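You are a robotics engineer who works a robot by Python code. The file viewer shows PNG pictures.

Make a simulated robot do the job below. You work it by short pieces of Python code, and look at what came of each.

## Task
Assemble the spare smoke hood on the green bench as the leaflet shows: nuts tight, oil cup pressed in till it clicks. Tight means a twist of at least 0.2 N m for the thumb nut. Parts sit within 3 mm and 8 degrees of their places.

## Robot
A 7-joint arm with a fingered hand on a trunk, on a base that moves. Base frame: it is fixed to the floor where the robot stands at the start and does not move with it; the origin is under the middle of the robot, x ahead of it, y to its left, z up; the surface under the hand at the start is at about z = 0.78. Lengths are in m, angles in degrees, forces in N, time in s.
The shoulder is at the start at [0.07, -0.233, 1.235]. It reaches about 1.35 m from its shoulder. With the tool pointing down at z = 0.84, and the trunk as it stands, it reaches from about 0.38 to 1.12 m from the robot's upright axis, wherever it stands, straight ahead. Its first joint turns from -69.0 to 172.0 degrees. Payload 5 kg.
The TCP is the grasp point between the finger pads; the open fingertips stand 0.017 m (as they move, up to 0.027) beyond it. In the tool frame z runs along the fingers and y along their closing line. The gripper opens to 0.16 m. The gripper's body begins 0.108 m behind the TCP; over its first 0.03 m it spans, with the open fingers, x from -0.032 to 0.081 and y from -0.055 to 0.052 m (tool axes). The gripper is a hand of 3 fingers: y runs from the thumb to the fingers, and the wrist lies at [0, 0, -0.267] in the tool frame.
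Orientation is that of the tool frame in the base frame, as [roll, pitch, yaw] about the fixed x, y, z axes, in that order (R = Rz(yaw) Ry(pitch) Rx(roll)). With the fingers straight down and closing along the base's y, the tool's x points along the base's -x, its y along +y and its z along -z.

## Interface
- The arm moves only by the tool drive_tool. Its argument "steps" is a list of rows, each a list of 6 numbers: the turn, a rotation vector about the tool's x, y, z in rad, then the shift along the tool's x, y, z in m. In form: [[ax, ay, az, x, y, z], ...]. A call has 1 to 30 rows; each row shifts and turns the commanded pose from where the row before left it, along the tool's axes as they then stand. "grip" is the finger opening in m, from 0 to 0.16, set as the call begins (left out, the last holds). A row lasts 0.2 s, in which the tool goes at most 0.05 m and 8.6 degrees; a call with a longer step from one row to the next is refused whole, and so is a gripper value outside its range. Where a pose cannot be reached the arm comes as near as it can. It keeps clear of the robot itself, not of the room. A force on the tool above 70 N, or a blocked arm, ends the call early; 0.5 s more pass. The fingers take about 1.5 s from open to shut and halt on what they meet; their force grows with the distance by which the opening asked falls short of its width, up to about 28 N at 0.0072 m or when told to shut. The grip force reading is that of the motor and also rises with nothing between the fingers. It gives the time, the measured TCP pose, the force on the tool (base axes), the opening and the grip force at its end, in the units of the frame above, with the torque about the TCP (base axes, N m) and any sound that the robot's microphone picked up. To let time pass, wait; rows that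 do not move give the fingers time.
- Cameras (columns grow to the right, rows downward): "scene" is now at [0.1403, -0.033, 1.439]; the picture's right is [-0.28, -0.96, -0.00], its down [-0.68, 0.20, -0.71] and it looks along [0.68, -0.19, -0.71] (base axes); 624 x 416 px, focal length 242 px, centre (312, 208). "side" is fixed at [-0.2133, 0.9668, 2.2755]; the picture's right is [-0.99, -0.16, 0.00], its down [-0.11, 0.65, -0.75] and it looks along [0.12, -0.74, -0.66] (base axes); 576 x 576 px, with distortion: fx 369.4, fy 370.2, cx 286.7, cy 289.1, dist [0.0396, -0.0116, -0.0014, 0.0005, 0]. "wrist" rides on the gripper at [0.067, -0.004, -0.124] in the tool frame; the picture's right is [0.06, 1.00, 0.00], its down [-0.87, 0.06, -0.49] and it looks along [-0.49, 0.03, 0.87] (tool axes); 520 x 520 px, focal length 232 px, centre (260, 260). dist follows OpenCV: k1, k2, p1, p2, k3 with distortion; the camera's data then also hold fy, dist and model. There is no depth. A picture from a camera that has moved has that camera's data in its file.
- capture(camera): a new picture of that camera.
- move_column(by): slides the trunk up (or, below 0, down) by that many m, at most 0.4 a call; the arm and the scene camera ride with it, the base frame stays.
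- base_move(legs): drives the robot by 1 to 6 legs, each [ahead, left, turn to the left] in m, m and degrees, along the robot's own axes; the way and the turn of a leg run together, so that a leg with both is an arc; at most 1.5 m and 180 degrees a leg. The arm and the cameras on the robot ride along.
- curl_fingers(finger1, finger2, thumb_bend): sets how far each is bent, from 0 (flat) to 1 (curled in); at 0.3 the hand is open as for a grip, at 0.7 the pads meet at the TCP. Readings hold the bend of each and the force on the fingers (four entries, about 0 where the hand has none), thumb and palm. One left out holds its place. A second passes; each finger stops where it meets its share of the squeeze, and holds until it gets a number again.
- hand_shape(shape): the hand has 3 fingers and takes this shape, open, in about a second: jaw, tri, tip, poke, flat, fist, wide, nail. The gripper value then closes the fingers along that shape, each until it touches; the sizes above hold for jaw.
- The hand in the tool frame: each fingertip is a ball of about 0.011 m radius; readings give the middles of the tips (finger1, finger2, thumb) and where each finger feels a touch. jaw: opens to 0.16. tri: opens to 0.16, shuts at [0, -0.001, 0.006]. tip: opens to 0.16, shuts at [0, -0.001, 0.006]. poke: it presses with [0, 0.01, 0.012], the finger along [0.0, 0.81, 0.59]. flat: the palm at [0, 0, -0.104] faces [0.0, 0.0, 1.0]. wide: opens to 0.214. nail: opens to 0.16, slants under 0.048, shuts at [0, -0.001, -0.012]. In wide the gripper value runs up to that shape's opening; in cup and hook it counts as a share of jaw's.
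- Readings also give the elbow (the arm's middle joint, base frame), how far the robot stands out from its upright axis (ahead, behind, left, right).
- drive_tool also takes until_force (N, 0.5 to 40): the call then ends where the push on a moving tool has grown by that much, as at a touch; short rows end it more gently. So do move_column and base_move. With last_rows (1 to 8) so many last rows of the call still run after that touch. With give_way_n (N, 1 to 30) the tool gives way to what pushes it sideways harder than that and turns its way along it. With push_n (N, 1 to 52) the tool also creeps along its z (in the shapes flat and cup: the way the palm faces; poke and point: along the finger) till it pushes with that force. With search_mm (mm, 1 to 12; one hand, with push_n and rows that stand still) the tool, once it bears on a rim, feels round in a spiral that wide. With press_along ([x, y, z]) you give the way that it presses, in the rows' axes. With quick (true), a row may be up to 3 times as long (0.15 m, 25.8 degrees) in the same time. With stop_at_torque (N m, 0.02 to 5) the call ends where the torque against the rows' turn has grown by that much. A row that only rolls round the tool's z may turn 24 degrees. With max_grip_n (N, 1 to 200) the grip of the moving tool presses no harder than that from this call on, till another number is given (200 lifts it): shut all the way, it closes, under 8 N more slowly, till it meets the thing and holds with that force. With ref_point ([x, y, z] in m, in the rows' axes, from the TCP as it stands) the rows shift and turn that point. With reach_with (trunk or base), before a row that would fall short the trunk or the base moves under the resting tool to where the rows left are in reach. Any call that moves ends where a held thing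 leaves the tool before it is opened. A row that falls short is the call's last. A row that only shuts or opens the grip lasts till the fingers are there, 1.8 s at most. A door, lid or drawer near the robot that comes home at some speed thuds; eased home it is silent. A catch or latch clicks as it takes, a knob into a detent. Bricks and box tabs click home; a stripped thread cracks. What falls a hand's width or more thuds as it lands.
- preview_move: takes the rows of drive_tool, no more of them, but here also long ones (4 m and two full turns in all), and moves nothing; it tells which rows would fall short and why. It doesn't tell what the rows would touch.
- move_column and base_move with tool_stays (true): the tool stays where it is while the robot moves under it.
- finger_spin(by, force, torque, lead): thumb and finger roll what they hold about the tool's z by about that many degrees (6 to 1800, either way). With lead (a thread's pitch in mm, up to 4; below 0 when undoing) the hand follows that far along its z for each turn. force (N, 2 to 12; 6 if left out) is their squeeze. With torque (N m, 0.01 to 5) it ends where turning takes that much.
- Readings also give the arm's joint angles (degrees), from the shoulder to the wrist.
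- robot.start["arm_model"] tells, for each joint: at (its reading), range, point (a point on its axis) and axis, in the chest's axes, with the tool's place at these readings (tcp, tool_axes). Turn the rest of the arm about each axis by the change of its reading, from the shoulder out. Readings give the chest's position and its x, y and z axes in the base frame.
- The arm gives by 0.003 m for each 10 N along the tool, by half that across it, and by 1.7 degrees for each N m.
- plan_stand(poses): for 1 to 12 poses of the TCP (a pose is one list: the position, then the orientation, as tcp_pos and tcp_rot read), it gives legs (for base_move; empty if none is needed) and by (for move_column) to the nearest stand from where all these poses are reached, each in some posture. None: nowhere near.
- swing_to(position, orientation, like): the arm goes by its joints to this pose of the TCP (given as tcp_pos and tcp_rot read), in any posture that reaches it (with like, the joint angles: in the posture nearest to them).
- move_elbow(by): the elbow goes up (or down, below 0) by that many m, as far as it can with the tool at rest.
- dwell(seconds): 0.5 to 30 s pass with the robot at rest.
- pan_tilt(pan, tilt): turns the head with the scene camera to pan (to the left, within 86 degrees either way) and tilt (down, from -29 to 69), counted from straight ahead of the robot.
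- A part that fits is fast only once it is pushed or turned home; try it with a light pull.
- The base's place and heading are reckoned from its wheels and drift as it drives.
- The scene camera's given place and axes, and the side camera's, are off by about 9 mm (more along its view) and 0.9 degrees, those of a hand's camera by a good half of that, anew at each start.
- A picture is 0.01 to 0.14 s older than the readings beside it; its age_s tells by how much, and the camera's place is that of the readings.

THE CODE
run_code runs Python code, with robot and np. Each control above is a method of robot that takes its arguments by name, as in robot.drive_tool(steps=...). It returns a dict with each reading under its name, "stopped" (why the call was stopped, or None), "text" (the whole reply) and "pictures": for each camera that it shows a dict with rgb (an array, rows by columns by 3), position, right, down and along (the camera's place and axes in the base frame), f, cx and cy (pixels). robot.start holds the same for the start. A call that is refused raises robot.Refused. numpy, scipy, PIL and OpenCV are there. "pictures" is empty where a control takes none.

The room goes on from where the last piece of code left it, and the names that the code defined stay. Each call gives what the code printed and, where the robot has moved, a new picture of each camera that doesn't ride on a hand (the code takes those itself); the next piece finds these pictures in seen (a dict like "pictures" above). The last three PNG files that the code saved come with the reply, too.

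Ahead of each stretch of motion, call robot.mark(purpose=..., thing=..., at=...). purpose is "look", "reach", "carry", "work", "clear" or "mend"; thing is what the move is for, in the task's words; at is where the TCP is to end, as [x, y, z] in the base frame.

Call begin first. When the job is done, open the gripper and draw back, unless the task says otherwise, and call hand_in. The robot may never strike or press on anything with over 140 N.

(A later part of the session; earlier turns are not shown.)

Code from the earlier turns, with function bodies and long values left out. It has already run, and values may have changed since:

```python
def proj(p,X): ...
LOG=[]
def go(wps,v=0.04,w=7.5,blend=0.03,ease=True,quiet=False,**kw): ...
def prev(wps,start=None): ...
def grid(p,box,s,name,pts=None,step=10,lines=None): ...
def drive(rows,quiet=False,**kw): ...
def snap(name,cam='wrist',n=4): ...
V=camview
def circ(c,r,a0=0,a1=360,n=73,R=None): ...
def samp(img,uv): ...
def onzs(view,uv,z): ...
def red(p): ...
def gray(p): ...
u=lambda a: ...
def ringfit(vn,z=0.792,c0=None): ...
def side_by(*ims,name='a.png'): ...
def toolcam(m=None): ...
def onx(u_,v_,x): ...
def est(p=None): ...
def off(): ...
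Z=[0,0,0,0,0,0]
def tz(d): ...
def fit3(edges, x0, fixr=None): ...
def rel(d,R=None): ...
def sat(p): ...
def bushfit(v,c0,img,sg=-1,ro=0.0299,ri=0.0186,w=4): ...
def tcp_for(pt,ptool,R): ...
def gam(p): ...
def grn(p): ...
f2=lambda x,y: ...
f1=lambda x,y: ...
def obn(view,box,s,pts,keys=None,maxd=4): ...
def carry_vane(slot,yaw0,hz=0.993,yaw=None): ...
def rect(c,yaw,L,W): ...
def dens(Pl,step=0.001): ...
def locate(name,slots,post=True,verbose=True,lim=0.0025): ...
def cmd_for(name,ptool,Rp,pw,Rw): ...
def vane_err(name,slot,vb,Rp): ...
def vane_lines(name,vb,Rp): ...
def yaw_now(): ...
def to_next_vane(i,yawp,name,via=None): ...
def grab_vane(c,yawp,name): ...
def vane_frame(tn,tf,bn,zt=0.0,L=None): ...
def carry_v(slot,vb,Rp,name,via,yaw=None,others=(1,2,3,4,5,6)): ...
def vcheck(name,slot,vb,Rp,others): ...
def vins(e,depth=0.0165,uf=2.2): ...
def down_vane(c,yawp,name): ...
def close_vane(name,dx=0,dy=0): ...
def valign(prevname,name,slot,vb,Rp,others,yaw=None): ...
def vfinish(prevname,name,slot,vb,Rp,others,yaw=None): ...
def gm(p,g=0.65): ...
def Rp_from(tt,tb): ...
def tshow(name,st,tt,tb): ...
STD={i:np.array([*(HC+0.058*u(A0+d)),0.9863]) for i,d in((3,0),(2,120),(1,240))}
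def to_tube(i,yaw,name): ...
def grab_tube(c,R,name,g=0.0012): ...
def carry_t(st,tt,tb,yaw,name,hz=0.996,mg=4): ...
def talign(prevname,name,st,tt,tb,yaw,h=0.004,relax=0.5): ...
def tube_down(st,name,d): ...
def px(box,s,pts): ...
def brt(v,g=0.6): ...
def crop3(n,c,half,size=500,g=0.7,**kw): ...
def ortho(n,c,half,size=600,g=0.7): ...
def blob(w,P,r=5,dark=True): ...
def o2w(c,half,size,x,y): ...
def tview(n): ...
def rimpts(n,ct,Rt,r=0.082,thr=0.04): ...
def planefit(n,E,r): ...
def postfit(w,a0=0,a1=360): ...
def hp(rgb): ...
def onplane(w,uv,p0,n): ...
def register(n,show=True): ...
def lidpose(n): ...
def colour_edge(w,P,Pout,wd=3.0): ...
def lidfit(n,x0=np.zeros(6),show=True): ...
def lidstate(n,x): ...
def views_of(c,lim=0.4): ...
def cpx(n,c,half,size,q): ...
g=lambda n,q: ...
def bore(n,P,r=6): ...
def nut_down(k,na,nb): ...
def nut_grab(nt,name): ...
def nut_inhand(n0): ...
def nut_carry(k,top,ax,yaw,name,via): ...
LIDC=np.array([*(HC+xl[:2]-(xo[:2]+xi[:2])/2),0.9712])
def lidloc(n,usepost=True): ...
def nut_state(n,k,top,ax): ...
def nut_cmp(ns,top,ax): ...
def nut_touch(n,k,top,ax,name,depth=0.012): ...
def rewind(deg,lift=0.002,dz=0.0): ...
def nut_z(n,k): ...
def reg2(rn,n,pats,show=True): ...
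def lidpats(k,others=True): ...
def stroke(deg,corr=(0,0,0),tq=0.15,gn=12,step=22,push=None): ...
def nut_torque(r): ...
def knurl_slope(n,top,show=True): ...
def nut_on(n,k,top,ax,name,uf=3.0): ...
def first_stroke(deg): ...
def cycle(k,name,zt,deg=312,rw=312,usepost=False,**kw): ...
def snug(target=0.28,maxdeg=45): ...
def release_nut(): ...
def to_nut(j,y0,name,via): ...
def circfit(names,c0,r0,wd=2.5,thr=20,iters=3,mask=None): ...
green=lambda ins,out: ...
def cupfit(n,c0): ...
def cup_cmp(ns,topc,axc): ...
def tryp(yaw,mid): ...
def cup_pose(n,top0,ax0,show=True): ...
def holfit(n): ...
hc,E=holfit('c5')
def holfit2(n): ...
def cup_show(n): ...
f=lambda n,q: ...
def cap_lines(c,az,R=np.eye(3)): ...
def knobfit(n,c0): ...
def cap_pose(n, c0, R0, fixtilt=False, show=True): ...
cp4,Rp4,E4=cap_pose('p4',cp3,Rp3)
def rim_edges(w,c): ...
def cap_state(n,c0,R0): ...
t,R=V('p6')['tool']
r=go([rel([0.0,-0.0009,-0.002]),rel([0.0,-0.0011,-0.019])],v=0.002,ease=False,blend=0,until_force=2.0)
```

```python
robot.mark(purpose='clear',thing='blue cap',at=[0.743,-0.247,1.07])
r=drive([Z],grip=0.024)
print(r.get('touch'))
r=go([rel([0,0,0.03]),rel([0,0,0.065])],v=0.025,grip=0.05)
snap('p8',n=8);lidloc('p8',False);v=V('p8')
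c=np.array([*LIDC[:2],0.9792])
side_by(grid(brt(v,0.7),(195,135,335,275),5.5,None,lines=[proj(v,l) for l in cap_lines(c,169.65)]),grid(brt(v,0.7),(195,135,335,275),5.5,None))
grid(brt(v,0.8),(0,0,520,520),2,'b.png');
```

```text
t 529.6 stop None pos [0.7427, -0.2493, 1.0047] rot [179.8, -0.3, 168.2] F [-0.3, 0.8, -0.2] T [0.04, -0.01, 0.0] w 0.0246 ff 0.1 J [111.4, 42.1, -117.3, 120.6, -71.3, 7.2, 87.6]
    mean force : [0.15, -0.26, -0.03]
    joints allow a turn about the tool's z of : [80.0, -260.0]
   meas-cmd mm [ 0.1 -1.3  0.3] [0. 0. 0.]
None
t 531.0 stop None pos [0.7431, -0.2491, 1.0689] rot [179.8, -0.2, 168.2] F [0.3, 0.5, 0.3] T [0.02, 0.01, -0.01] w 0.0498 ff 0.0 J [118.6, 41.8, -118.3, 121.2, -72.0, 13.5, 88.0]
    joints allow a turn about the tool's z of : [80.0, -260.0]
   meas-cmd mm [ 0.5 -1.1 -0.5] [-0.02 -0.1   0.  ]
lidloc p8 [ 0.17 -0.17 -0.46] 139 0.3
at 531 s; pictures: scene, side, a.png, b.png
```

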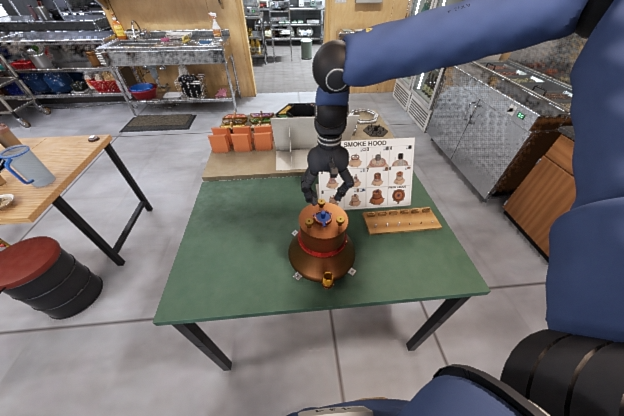

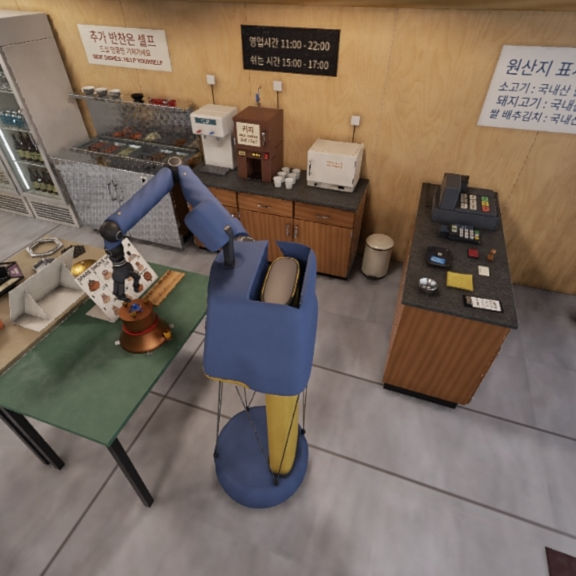

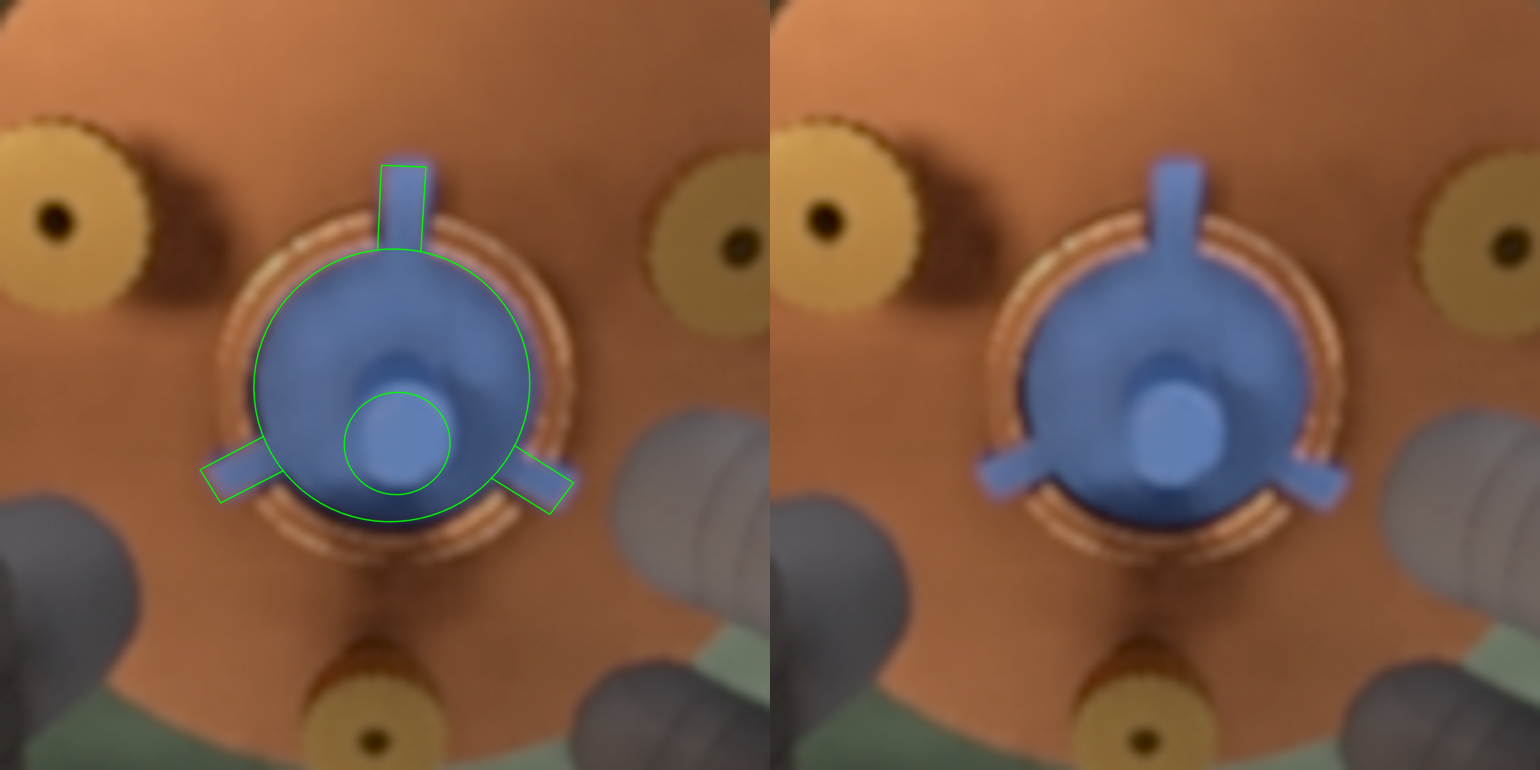

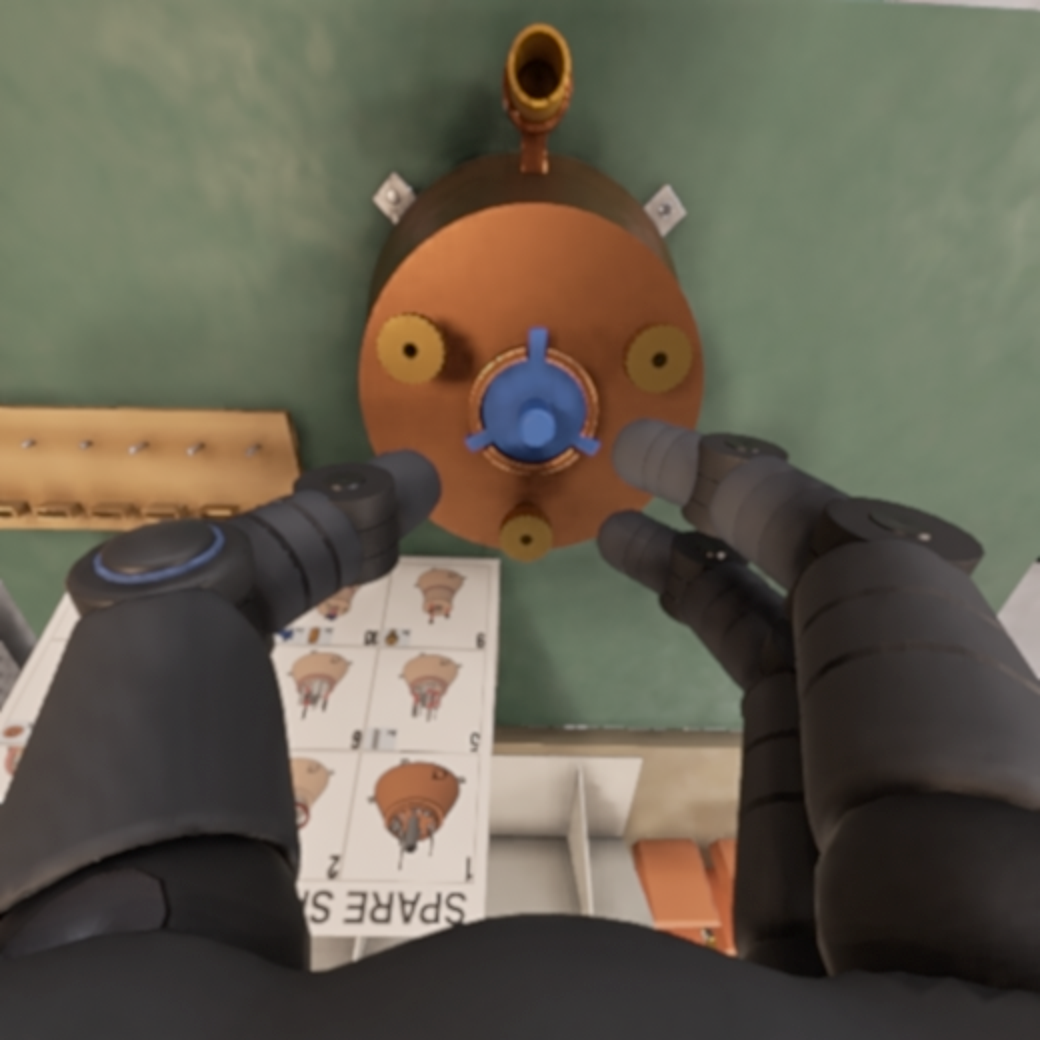

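```python
robot.mark(purpose='clear',thing='smoke hood',at=[0.71,-0.26,1.16])
w=[((0.71,-0.26,1.16),None)]
pr=prev(w)
r=go(w,v=0.03,grip=0.16,max_grip_n=200)
snap('f1',n=8);v=V('f1');s=snap('f2','scene',n=8);sd=snap('f3','side',n=8)
xc2,e,_=circfit(['f1','p8'],[hc[0],hc[1],0.8635],0.0162,mask=green);print('cup top',xc2,e)
side_by(grid(brt(v,0.8),(160,60,380,330),3,None,lines=[proj(v,circ([*hc[:2],0.8635],0.0162))]),grid(brt(s,0.8),(275,185,375,300),7,None),name='a.png')
side_by(grid(brt(sd,0.8),(100,280,190,365),9,None),name='b.png')
print([(l['time_s'],l['heard']) for l in LOG if 'heard' in l], max(np.linalg.norm(l['wrist_force']) for l in LOG if 'wrist_force' in l))
```

```text
every row is in reach
fingertips at the last pose, as now bent (base frame): [[0.702, -0.222, 1.153], [0.731, -0.229, 1.153], [0.702, -0.296, 1.154]]
t 533.0 stop None pos [0.7118, -0.2595, 1.1583] rot [179.8, -0.3, 168.2] F [0.1, -0.3, -0.3] T [-0.03, 0.0, -0.03] w 0.1591 ff 0.0 J [129.8, 43.2, -119.6, 124.8, -73.3, 22.4, 89.2]
    joints allow a turn about the tool's z of : [80.0, -260.0]
   meas-cmd mm [ 1.8  0.5 -1.7] [0. 0. 0.]
<string>:7: RuntimeWarning: invalid value encountered in divide
cup top [ 0.68182 -0.24206  1.19428  0.00026] 2.6042351868732494e-13
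[(510.6, 'snap')] 12.243365550370536
at 533 s; pictures: scene, side, a.png, b.png
```

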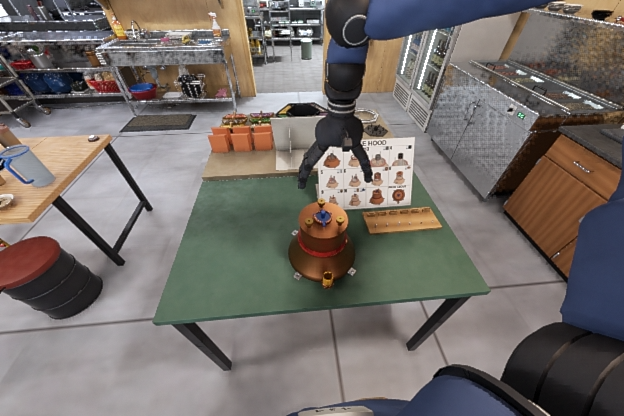

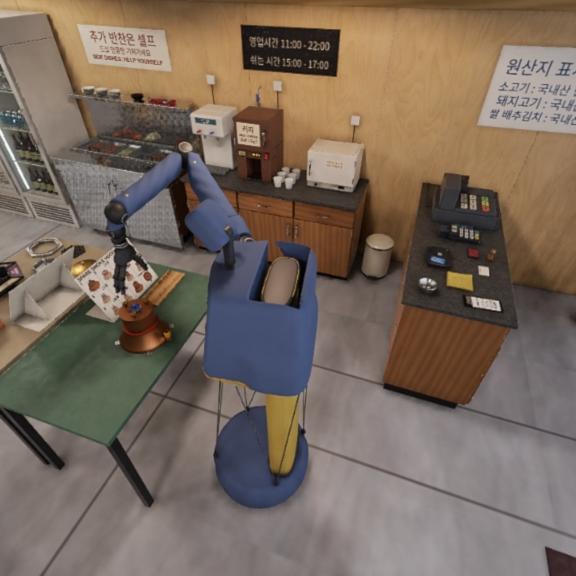

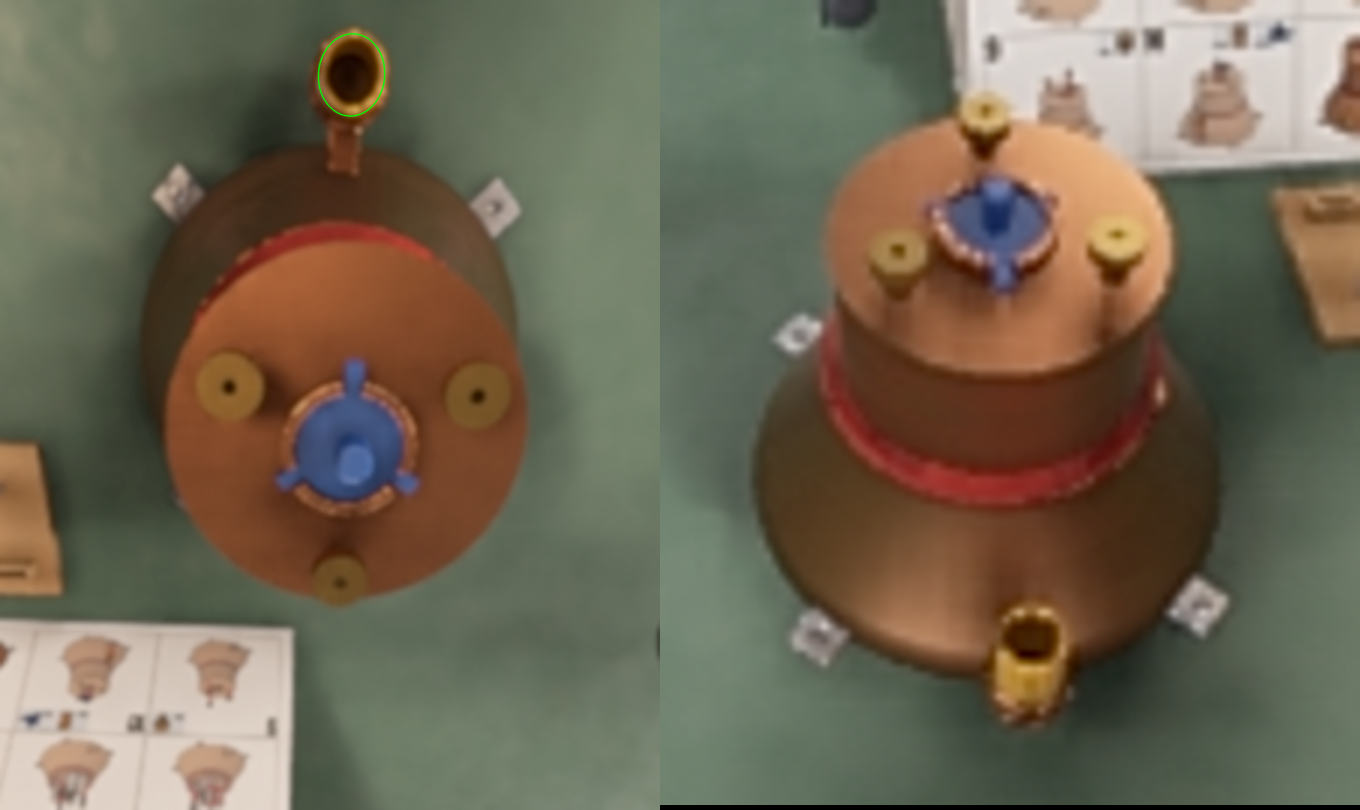

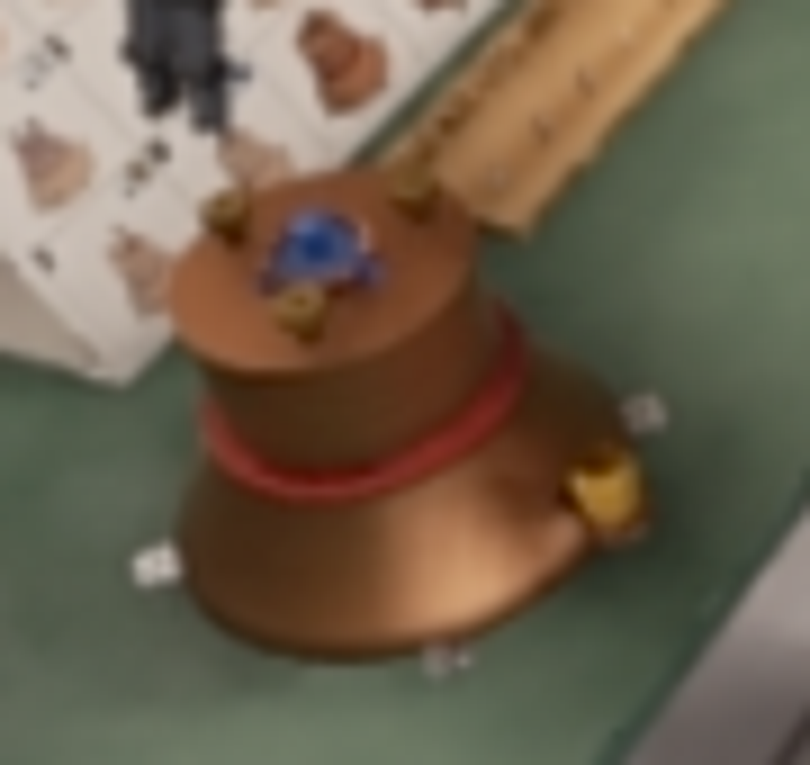

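Request:
hand_in()

```text
Handed in.
```

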